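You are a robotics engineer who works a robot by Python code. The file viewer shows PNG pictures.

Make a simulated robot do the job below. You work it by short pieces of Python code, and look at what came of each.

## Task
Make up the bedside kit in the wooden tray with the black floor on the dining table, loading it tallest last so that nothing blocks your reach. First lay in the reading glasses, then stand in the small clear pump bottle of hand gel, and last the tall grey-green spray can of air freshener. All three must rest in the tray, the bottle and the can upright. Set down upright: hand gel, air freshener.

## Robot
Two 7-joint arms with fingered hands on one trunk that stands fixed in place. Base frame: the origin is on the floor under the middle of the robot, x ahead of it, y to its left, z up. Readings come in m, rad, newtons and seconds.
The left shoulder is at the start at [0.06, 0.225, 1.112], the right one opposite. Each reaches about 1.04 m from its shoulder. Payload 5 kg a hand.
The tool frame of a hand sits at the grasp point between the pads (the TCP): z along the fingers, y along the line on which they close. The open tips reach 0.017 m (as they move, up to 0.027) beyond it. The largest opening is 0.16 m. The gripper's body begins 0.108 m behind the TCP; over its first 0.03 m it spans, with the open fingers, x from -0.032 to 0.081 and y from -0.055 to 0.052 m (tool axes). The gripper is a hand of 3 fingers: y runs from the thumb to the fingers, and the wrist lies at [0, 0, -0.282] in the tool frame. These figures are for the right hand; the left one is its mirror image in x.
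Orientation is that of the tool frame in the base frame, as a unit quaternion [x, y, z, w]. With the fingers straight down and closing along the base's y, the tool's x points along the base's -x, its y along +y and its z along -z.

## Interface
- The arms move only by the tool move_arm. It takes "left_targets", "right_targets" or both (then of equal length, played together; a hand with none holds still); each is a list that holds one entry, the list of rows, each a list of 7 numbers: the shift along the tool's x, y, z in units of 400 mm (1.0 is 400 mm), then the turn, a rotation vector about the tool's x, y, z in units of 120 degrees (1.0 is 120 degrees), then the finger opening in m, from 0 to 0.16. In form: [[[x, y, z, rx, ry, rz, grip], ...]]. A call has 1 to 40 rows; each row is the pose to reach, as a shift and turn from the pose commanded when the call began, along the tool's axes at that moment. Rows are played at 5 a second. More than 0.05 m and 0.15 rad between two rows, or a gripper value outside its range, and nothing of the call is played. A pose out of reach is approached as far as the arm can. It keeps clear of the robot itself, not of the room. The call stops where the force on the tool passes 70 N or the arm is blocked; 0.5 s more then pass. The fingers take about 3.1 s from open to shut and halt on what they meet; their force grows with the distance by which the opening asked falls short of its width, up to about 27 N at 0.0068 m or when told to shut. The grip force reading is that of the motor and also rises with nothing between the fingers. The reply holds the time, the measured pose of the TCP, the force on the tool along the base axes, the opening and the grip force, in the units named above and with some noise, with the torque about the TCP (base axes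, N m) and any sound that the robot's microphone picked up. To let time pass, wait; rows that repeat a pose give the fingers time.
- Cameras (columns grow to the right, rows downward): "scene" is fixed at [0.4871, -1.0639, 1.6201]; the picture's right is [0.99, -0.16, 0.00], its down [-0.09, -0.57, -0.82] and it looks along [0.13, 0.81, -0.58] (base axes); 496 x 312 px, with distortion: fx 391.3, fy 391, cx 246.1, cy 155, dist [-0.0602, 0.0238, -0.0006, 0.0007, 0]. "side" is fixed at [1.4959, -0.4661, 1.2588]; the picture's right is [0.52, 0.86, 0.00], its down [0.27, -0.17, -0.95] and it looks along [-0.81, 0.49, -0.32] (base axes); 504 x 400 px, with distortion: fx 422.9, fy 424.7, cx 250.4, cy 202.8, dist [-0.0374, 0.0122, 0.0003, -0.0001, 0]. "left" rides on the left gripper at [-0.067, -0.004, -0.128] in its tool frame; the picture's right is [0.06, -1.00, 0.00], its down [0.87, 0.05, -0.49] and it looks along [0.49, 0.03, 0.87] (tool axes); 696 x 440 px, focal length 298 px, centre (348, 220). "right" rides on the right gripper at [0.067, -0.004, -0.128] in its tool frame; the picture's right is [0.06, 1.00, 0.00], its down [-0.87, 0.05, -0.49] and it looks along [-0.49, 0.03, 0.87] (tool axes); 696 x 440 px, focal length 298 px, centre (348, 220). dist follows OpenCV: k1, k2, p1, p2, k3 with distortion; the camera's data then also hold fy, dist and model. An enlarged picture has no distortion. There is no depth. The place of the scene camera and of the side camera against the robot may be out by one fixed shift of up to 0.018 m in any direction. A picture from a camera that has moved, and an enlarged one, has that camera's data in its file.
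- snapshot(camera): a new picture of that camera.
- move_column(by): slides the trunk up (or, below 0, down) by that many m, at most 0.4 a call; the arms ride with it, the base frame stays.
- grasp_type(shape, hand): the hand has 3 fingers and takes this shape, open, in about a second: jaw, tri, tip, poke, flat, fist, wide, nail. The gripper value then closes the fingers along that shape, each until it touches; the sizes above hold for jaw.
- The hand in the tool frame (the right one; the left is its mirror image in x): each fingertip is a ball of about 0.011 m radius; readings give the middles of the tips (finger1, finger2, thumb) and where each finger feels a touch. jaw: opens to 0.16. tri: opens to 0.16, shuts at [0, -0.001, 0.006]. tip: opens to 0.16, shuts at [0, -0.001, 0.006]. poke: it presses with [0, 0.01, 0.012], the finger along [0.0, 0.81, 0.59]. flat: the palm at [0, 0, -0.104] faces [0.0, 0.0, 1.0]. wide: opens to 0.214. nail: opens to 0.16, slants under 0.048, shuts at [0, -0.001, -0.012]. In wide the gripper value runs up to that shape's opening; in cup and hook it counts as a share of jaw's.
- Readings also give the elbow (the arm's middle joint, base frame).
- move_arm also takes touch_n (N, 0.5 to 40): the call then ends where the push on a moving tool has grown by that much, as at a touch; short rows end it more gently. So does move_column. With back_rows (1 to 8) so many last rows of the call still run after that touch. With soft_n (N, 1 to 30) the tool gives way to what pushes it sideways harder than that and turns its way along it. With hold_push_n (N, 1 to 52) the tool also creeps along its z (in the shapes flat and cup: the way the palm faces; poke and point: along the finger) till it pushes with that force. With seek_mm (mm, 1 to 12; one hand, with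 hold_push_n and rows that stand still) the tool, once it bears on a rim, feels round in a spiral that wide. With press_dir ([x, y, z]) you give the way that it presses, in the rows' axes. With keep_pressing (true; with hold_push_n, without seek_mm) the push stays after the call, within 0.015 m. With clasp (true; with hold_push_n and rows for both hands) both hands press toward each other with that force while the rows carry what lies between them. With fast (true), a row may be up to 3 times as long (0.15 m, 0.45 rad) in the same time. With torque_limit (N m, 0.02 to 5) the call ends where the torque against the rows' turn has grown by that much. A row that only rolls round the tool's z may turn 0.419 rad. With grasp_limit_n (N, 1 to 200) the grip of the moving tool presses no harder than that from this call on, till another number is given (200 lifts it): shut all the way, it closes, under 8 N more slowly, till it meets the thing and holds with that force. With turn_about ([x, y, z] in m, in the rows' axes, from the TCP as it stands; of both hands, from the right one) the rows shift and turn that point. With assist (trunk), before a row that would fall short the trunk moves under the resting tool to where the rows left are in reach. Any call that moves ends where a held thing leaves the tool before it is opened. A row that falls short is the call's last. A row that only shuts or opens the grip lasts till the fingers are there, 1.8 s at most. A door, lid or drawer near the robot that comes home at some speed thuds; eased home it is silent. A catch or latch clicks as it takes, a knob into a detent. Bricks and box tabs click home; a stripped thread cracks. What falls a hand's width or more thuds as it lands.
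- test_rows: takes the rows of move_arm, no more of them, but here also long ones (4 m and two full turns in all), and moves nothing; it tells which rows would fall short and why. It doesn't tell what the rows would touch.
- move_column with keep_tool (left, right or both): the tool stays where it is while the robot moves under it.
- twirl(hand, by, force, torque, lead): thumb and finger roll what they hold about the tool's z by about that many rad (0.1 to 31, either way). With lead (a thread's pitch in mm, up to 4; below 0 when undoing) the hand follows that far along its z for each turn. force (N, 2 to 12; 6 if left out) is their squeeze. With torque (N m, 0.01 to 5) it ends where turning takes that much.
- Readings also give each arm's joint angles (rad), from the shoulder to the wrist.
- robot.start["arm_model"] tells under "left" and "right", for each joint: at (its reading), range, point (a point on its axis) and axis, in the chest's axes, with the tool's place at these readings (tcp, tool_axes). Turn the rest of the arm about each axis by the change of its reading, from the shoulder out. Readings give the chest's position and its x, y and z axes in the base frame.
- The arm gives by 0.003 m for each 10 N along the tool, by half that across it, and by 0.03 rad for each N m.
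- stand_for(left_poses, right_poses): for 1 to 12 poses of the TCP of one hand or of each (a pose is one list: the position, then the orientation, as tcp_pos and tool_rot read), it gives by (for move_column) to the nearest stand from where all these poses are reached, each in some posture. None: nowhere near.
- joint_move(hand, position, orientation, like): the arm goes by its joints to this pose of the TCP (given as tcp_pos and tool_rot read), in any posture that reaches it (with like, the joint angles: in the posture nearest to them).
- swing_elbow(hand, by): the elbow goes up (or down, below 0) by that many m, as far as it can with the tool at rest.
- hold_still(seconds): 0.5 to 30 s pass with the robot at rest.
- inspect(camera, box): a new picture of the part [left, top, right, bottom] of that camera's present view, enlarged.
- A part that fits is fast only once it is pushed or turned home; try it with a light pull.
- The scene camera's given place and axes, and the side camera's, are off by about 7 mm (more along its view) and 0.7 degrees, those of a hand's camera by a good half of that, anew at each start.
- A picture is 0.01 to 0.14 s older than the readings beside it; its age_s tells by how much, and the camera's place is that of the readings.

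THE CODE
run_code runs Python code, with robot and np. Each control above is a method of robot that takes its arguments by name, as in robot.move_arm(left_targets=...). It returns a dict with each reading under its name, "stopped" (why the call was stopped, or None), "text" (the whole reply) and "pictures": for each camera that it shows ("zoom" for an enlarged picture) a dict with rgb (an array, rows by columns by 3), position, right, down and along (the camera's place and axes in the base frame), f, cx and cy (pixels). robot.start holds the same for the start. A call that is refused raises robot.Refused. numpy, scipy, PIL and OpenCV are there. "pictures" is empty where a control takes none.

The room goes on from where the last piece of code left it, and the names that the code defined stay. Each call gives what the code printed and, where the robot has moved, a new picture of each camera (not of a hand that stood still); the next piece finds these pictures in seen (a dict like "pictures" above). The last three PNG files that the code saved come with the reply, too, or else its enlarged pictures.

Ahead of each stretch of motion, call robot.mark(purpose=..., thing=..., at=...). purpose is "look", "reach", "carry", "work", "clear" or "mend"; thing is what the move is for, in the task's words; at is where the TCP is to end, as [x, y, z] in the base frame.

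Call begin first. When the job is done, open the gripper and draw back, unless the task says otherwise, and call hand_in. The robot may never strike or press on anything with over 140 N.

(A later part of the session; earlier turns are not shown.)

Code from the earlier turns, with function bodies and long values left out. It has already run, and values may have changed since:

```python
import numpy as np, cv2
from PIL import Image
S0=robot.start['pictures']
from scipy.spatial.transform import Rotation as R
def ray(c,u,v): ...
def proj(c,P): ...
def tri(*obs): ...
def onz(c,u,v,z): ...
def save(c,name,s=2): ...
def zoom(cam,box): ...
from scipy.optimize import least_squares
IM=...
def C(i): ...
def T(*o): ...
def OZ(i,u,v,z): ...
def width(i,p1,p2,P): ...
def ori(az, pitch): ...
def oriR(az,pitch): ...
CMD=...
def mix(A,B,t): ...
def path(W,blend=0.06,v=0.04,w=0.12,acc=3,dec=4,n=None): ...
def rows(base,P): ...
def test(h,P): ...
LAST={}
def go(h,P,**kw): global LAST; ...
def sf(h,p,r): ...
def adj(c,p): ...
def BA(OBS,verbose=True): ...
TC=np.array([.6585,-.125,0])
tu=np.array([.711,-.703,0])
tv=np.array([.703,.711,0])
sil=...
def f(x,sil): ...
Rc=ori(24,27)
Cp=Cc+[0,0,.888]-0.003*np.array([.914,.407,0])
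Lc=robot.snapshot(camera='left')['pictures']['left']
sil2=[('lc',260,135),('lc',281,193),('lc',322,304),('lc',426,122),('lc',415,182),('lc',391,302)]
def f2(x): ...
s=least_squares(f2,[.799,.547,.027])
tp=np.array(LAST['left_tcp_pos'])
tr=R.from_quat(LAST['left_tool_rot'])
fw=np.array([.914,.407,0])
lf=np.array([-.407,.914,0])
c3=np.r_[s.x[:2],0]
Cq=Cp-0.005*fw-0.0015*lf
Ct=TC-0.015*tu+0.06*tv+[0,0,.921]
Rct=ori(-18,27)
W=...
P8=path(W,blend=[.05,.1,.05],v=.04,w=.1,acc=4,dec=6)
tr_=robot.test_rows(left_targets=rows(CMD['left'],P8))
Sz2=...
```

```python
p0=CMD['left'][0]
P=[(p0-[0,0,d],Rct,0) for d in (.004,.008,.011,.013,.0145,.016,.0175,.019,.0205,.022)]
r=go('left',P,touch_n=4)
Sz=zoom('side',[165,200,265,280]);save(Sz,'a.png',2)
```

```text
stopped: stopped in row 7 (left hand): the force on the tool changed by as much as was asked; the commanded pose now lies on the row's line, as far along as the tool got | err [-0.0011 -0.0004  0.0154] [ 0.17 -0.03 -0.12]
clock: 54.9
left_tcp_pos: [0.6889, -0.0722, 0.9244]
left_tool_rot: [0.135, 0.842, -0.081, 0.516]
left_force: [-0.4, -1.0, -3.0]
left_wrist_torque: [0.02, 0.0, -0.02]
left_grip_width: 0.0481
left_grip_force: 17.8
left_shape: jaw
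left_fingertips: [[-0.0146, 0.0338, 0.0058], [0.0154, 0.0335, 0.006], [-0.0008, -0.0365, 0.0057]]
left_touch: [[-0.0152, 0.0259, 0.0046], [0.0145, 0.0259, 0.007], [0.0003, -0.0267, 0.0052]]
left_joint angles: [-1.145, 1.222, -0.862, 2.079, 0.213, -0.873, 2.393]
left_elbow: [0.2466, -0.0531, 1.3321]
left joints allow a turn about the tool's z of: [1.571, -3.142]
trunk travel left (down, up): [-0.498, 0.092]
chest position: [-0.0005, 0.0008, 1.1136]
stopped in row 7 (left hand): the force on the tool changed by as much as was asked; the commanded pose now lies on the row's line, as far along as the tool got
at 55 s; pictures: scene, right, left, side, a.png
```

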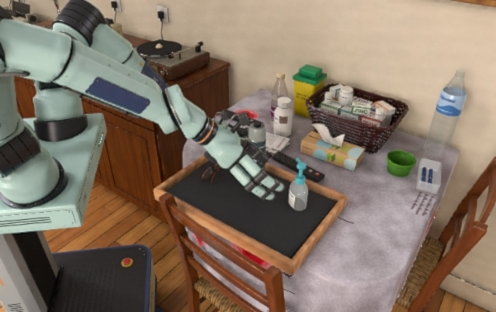

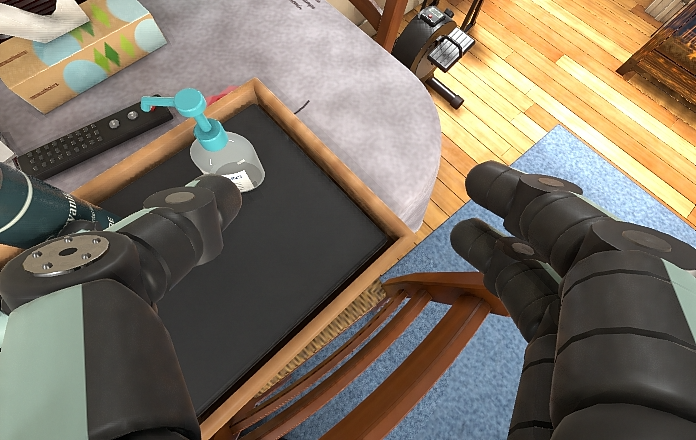

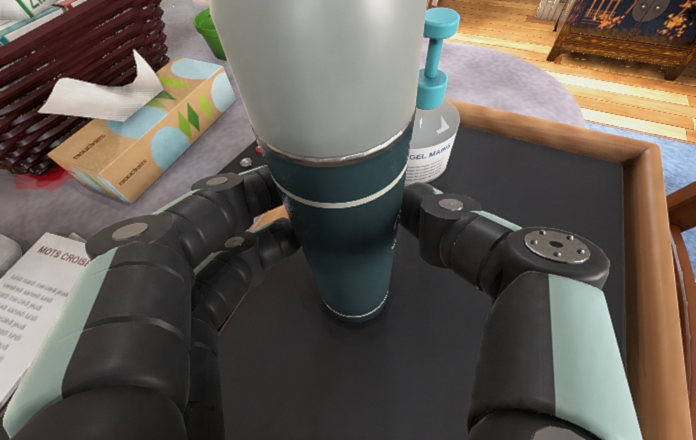

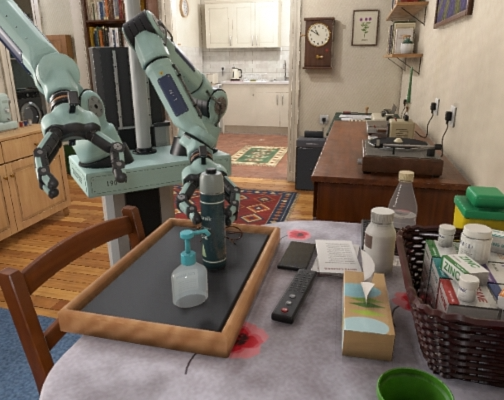

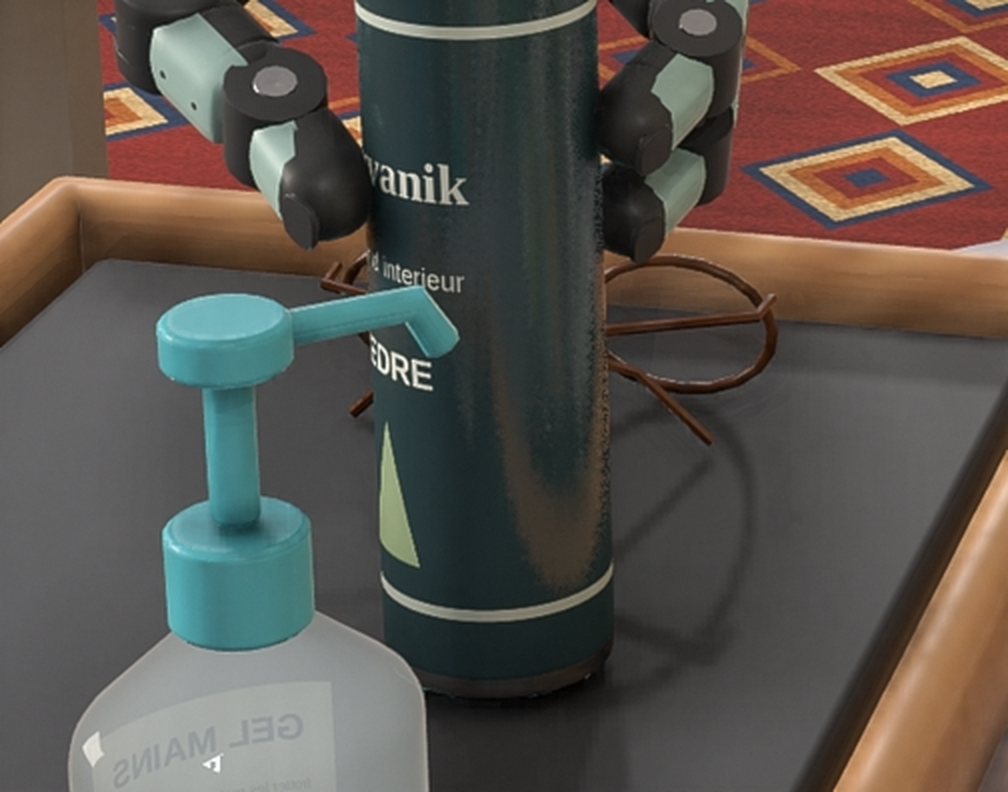

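```python
p0,r0,_=CMD['left']
r=go('left',[(p0-[0,0,d],r0,0) for d in (.002,.0035,.0035,.0035)])
Sz=zoom('side',[165,200,265,280]);save(Sz,'a.png',2)
```

```text
stopped: None | err [0.0001 0.0008 0.0015] [-0.14 -0.24 -0.06]
clock: 55.7
left_tcp_pos: [0.689, -0.0714, 0.9224]
left_tool_rot: [0.135, 0.841, -0.082, 0.518]
left_force: [1.2, -0.5, -1.6]
left_mean force: [-0.1, -0.03, -1.67]
left_wrist_torque: [0.02, 0.01, -0.01]
left_grip_width: 0.0481
left_grip_force: 17.5
left_shape: jaw
left_fingertips: [[-0.0146, 0.0338, 0.0058], [0.0154, 0.0335, 0.006], [-0.0008, -0.0365, 0.0057]]
left_touch: [[-0.015, 0.0268, 0.0053], [0.0142, 0.0264, 0.0067], [0.0, -0.0274, 0.0045]]
left_joint angles: [-1.141, 1.225, -0.86, 2.077, 0.216, -0.878, 2.393]
left_elbow: [0.247, -0.0524, 1.3327]
left joints allow a turn about the tool's z of: [1.396, -3.142]
trunk travel left (down, up): [-0.498, 0.092]
chest position: [-0.0007, 0.0009, 1.1137]
at 56 s; pictures: scene, side, a.png
```

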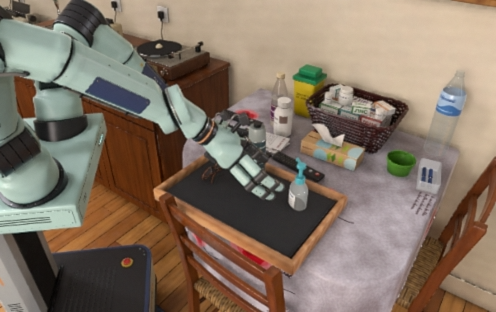

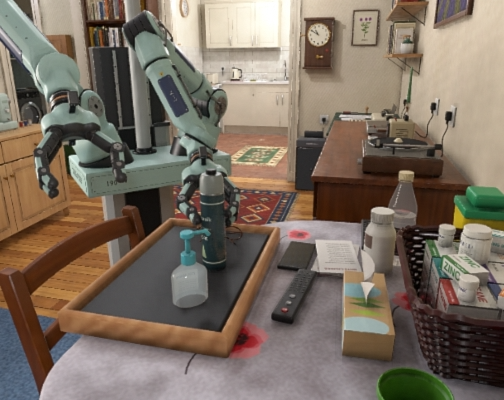

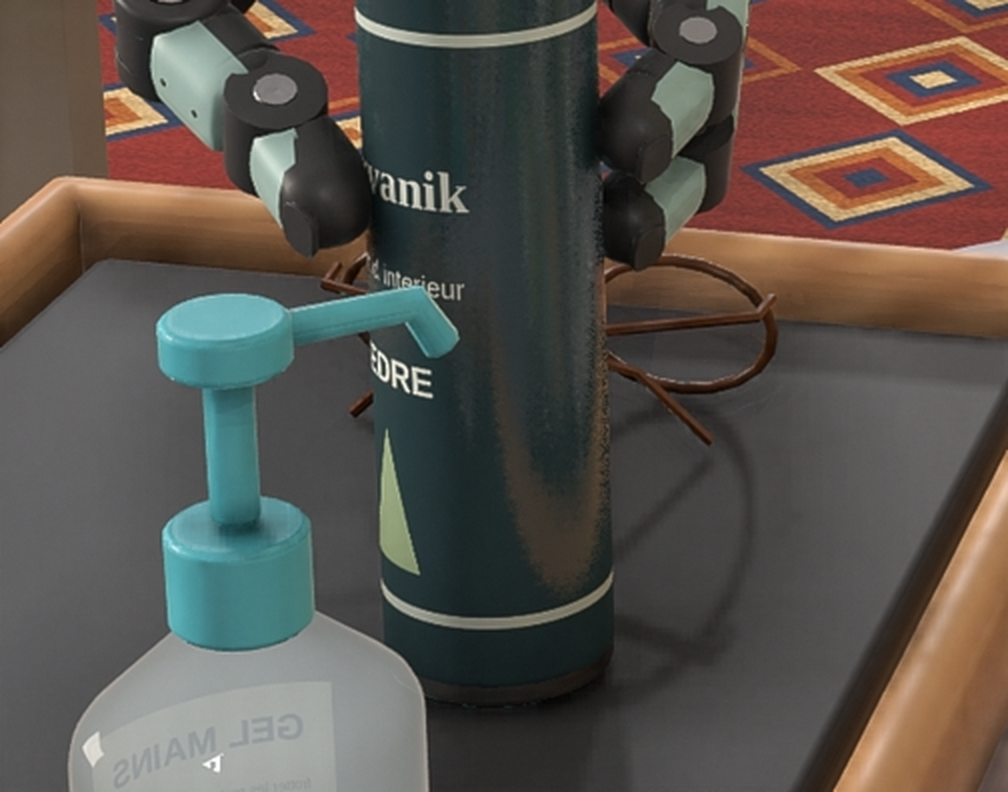

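```python
p0,r0,_=CMD['left']
r=go('left',[(p0-[0,0,.002],r0,0)]*3)
fz=r.get('left_mean force',r['left_force'])[2]
p1=CMD['left'][0]
Wl=np.array([.56,.13,1.08])
if fz>-0.8:
    robot.mark(purpose='clear',thing='air freshener',at=[float(x) for x in Wl])
    r=go('left',[(p1,r0,.10)])
Sz=zoom('side',[120,130,320,310]);save(Sz,'a.png',2)
P9=path([(p1,r0,.10),(p1-r0.apply([0,0,.11]),r0,.10),(Wl,ori(-18,50),.10)],blend=.04,v=.035,w=.1)
for p,q,g in P9: print(p.round(3),(p+q.apply([0,0,-.282])).round(3))
test('left',P9)
```

```text
stopped: None | err [0.     0.0006 0.0031] [-0.16 -0.39 -0.06]
clock: 56.4
left_tcp_pos: [0.6889, -0.0716, 0.922]
left_tool_rot: [0.135, 0.84, -0.082, 0.519]
left_force: [0.6, 0.1, 4.0]
left_mean force: [1.28, -0.3, 4.28]
left_wrist_torque: [0.03, 0.0, 0.0]
left_grip_width: 0.0481
left_grip_force: 18.0
left_shape: jaw
left_fingertips: [[-0.0146, 0.0338, 0.0058], [0.0154, 0.0335, 0.006], [0.0, -0.0361, 0.0044]]
left_touch: [[-0.0155, 0.0266, 0.0048], [0.0141, 0.0261, 0.0074], [0.0, -0.0267, 0.0053]]
left_joint angles: [-1.141, 1.229, -0.859, 2.077, 0.223, -0.883, 2.393]
left_elbow: [0.2464, -0.0548, 1.331]
left joints allow a turn about the tool's z of: [1.396, -3.142]
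trunk travel left (down, up): [-0.498, 0.092]
chest position: [-0.001, 0.001, 1.1137]
stopped: None | err [ 0.0004 -0.0001  0.0064] [-0.14 -0.24 -0.06]
clock: 58.6
left_tcp_pos: [0.6893, -0.0723, 0.9253]
left_tool_rot: [0.135, 0.841, -0.082, 0.518]
left_force: [0.2, 0.3, 0.2]
left_mean force: [0.18, -0.1, -0.77]
left_wrist_torque: [0.0, 0.02, 0.05]
left_grip_width: 0.0981
left_grip_force: 0.0
left_shape: jaw
left_fingertips: [[-0.0142, 0.0603, 0.0061], [0.0152, 0.0596, 0.0066], [0.0001, -0.0618, 0.0054]]
left_joint angles: [-1.143, 1.218, -0.859, 2.079, 0.215, -0.873, 2.388]
left_elbow: [0.2478, -0.0527, 1.3318]
left joints allow a turn about the tool's z of: [1.571, -3.142]
trunk travel left (down, up): [-0.498, 0.092]
chest position: [-0.0008, 0.0009, 1.1136]
[ 0.686 -0.071  0.92 ] [0.448 0.006 1.048]
[ 0.673 -0.067  0.928] [0.434 0.011 1.056]
[ 0.647 -0.059  0.941] [0.408 0.019 1.069]
[ 0.62  -0.049  0.956] [0.381 0.029 1.085]
[ 0.598 -0.031  0.974] [0.363 0.045 1.109]
[ 0.588 -0.006  0.992] [0.36  0.068 1.141]
[0.583 0.021 1.01 ] [0.364 0.092 1.173]
[0.577 0.048 1.027] [0.369 0.116 1.205]
[0.571 0.076 1.045] [0.374 0.14  1.236]
[0.566 0.101 1.062] [0.38  0.162 1.265]
[0.562 0.12  1.074] [0.385 0.178 1.285]
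[0.56  0.129 1.079] [0.387 0.185 1.295]
[0.56 0.13 1.08] [0.388 0.186 1.296]
13 rows: every row is in reach
left fingertips at the last pose, as now bent (base frame): [[0.594, 0.183, 1.084], [0.572, 0.19, 1.064], [0.544, 0.071, 1.076]]
at 59 s; pictures: scene, left, side, a.png
```

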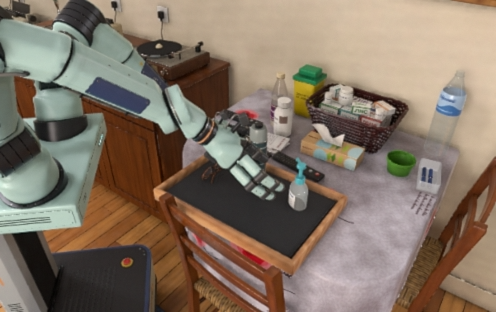

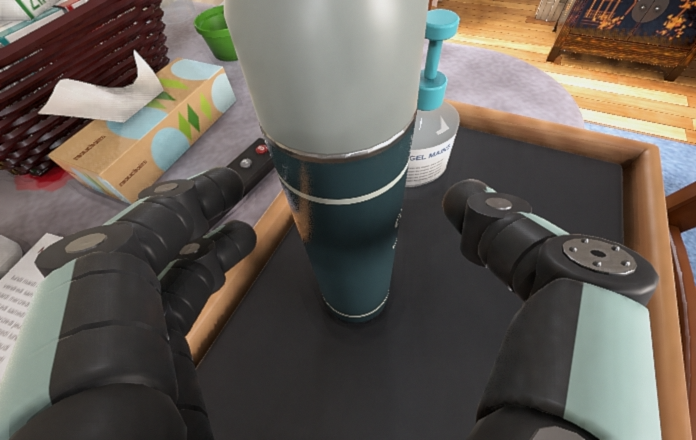

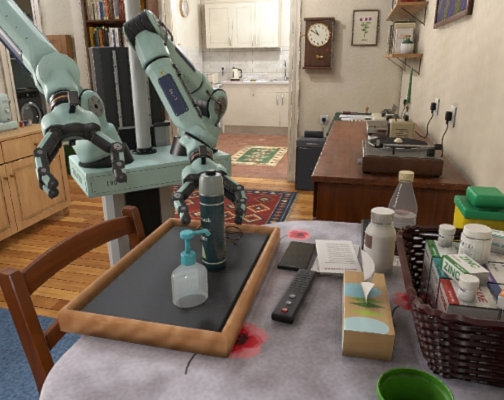

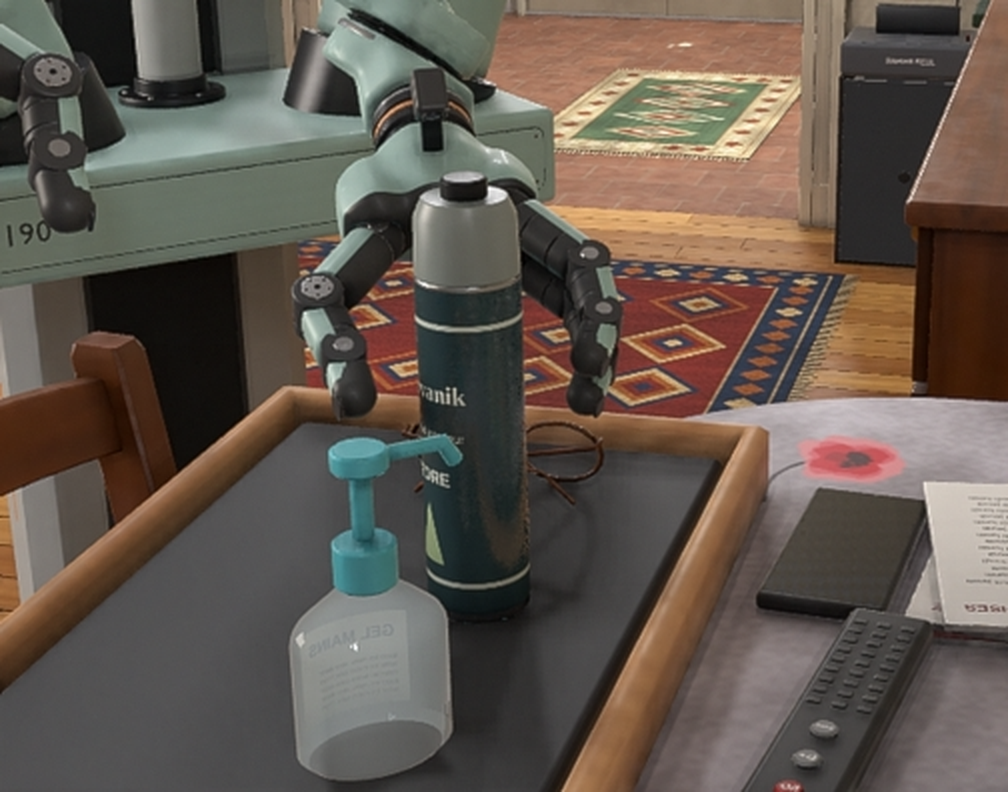

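```python
r=go('left',P9)
Za=zoom('side',[50,150,310,370]);save(Za,'a.png',2)
Zb=zoom('scene',[180,40,460,230]);save(Zb,'b.png',2)
now=robot.snapshot(camera='side')['pictures']['side']['rgb'];now2=robot.snapshot(camera='scene')['pictures']['scene']['rgb']
a=np.hstack([S0['side']['rgb'][130:],now[130:]]);b=np.hstack([S0['scene']['rgb'],now2]);b=np.pad(b,((0,0),(0,a.shape[1]-b.shape[1]),(0,0)))
Image.fromarray(np.vstack([a,b]).astype(np.uint8)).resize((1512,873),Image.LANCZOS).save('c.png')
```

```text
stopped: None | err [-0.0004  0.0011  0.    ] [-0.31 -0.23 -0.1 ]
clock: 61.5
left_tcp_pos: [0.5596, 0.1311, 1.08]
left_tool_rot: [0.147, 0.927, -0.056, 0.34]
left_force: [-0.8, -0.2, -0.4]
left_wrist_torque: [-0.03, 0.0, -0.01]
left_grip_width: 0.0985
left_grip_force: 0.1
left_shape: jaw
left_fingertips: [[-0.0142, 0.0603, 0.0061], [0.0152, 0.0596, 0.0066], [0.0001, -0.0618, 0.0054]]
left_joint angles: [-1.248, 0.18, -1.04, 2.321, -0.661, 0.145, 1.958]
left_elbow: [0.1199, 0.2874, 1.5027]
left joints allow a turn about the tool's z of: [5.411, -3.142]
trunk travel left (down, up): [-0.498, 0.092]
chest position: [-0.0009, 0.0011, 1.1132]
at 61 s; pictures: scene, left, side, a.png, b.png, c.png
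```

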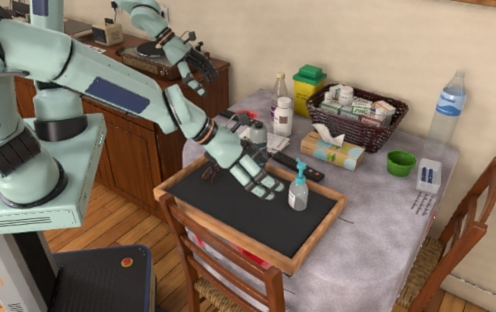

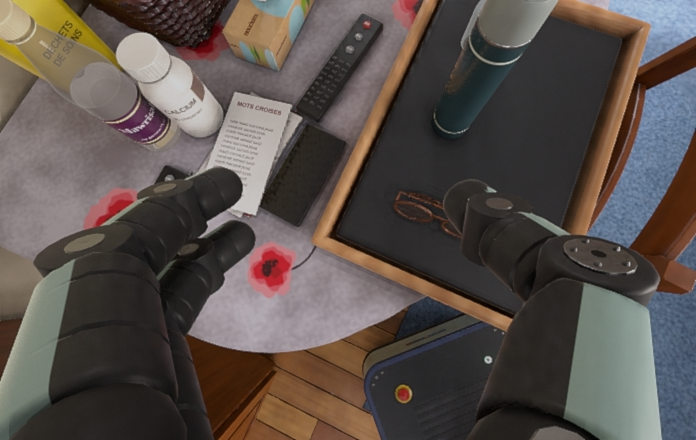

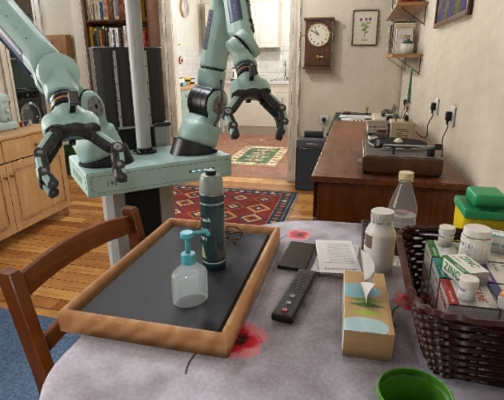

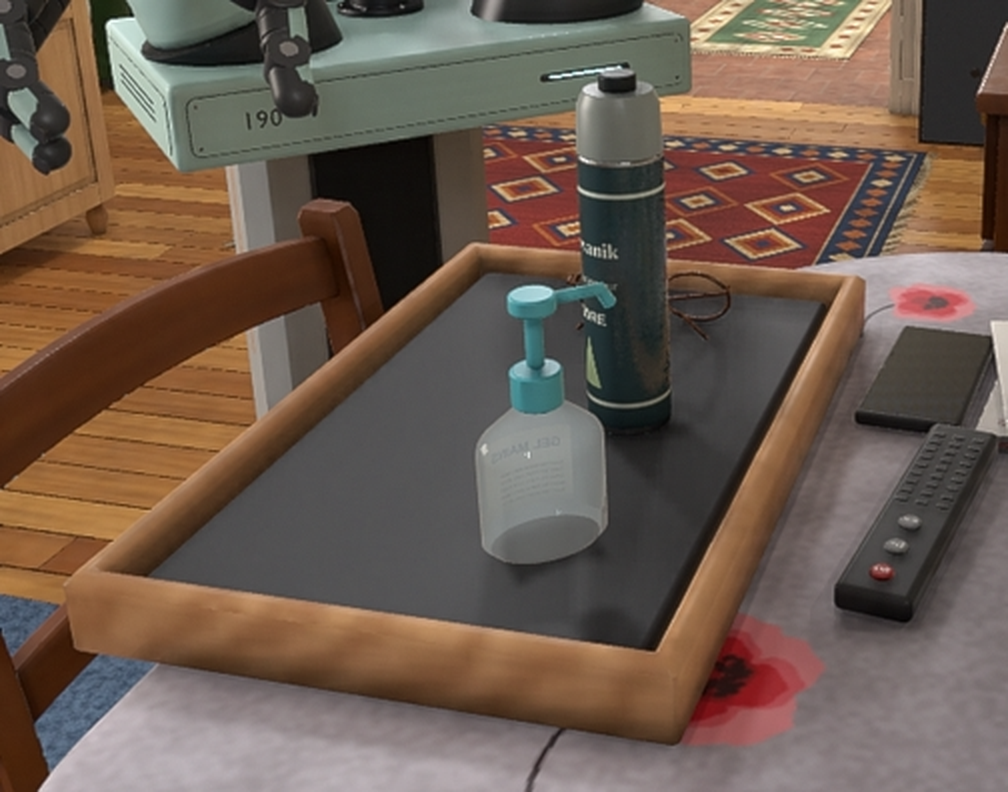

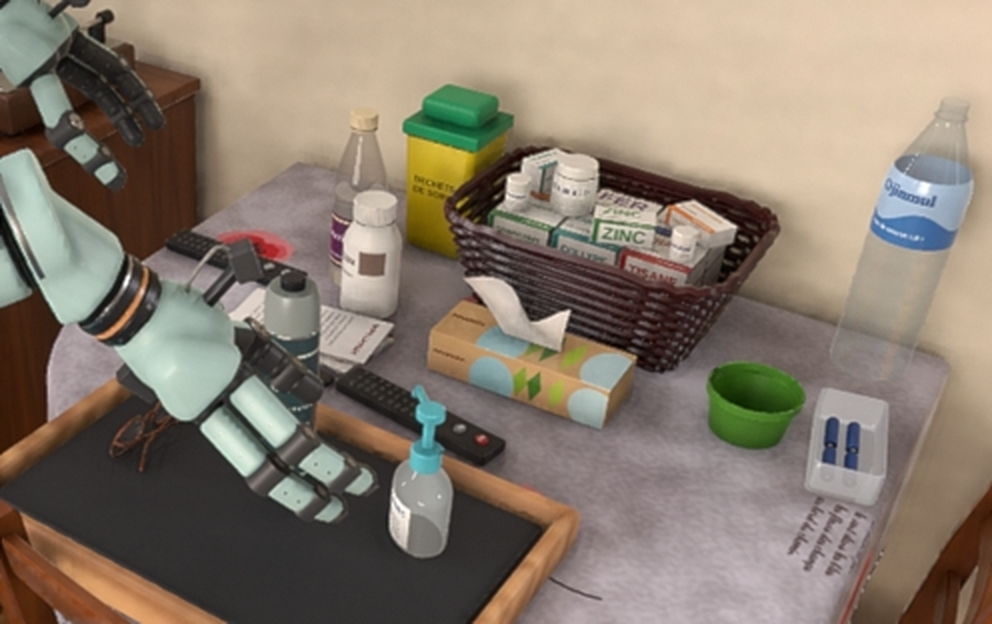

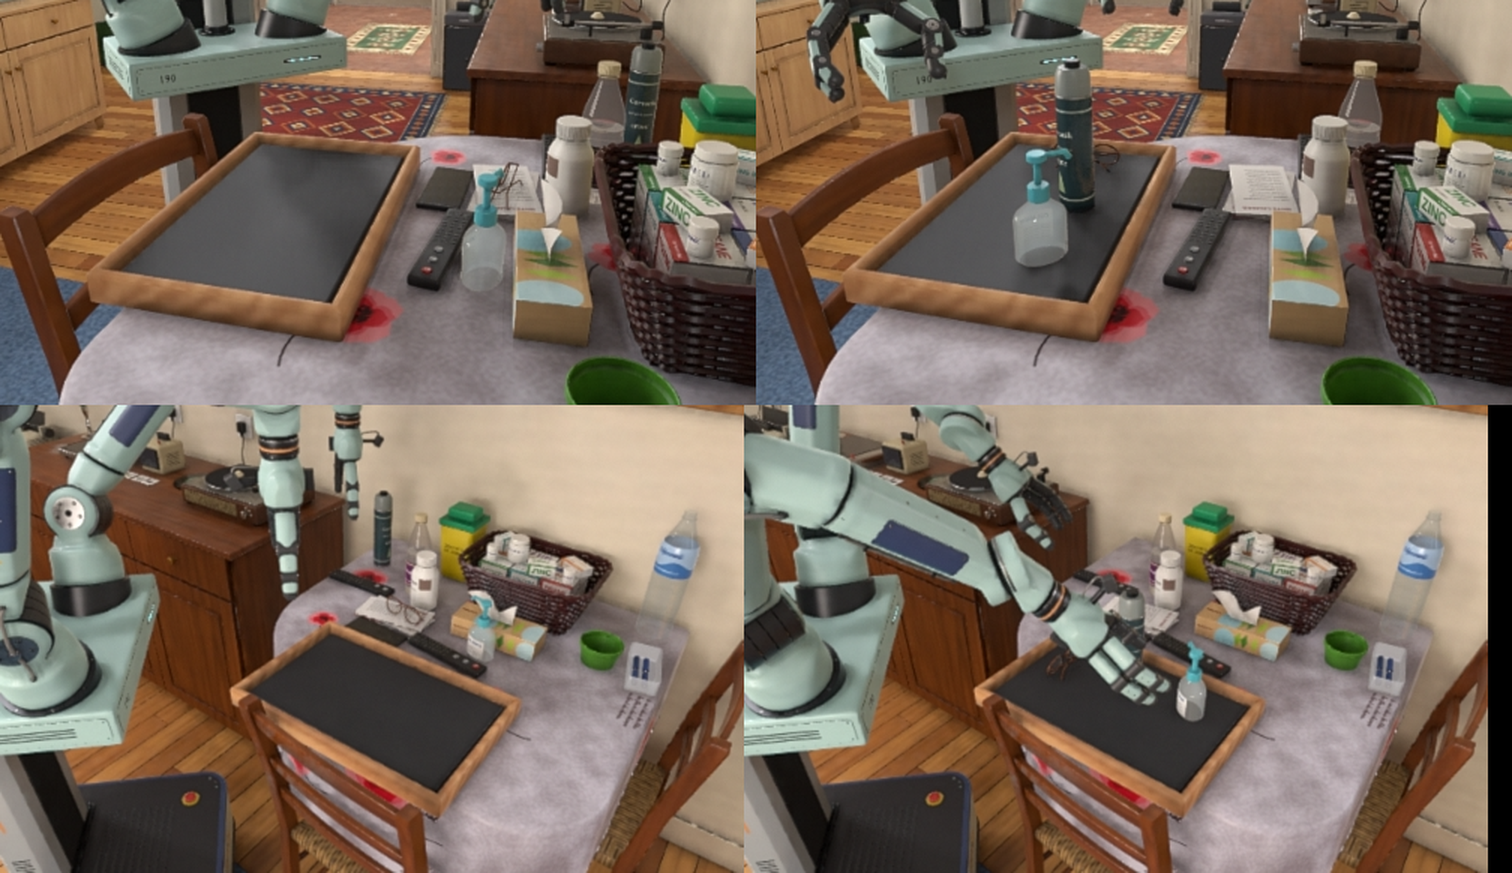

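Request:
hand_in()

```text
Handed in.
```

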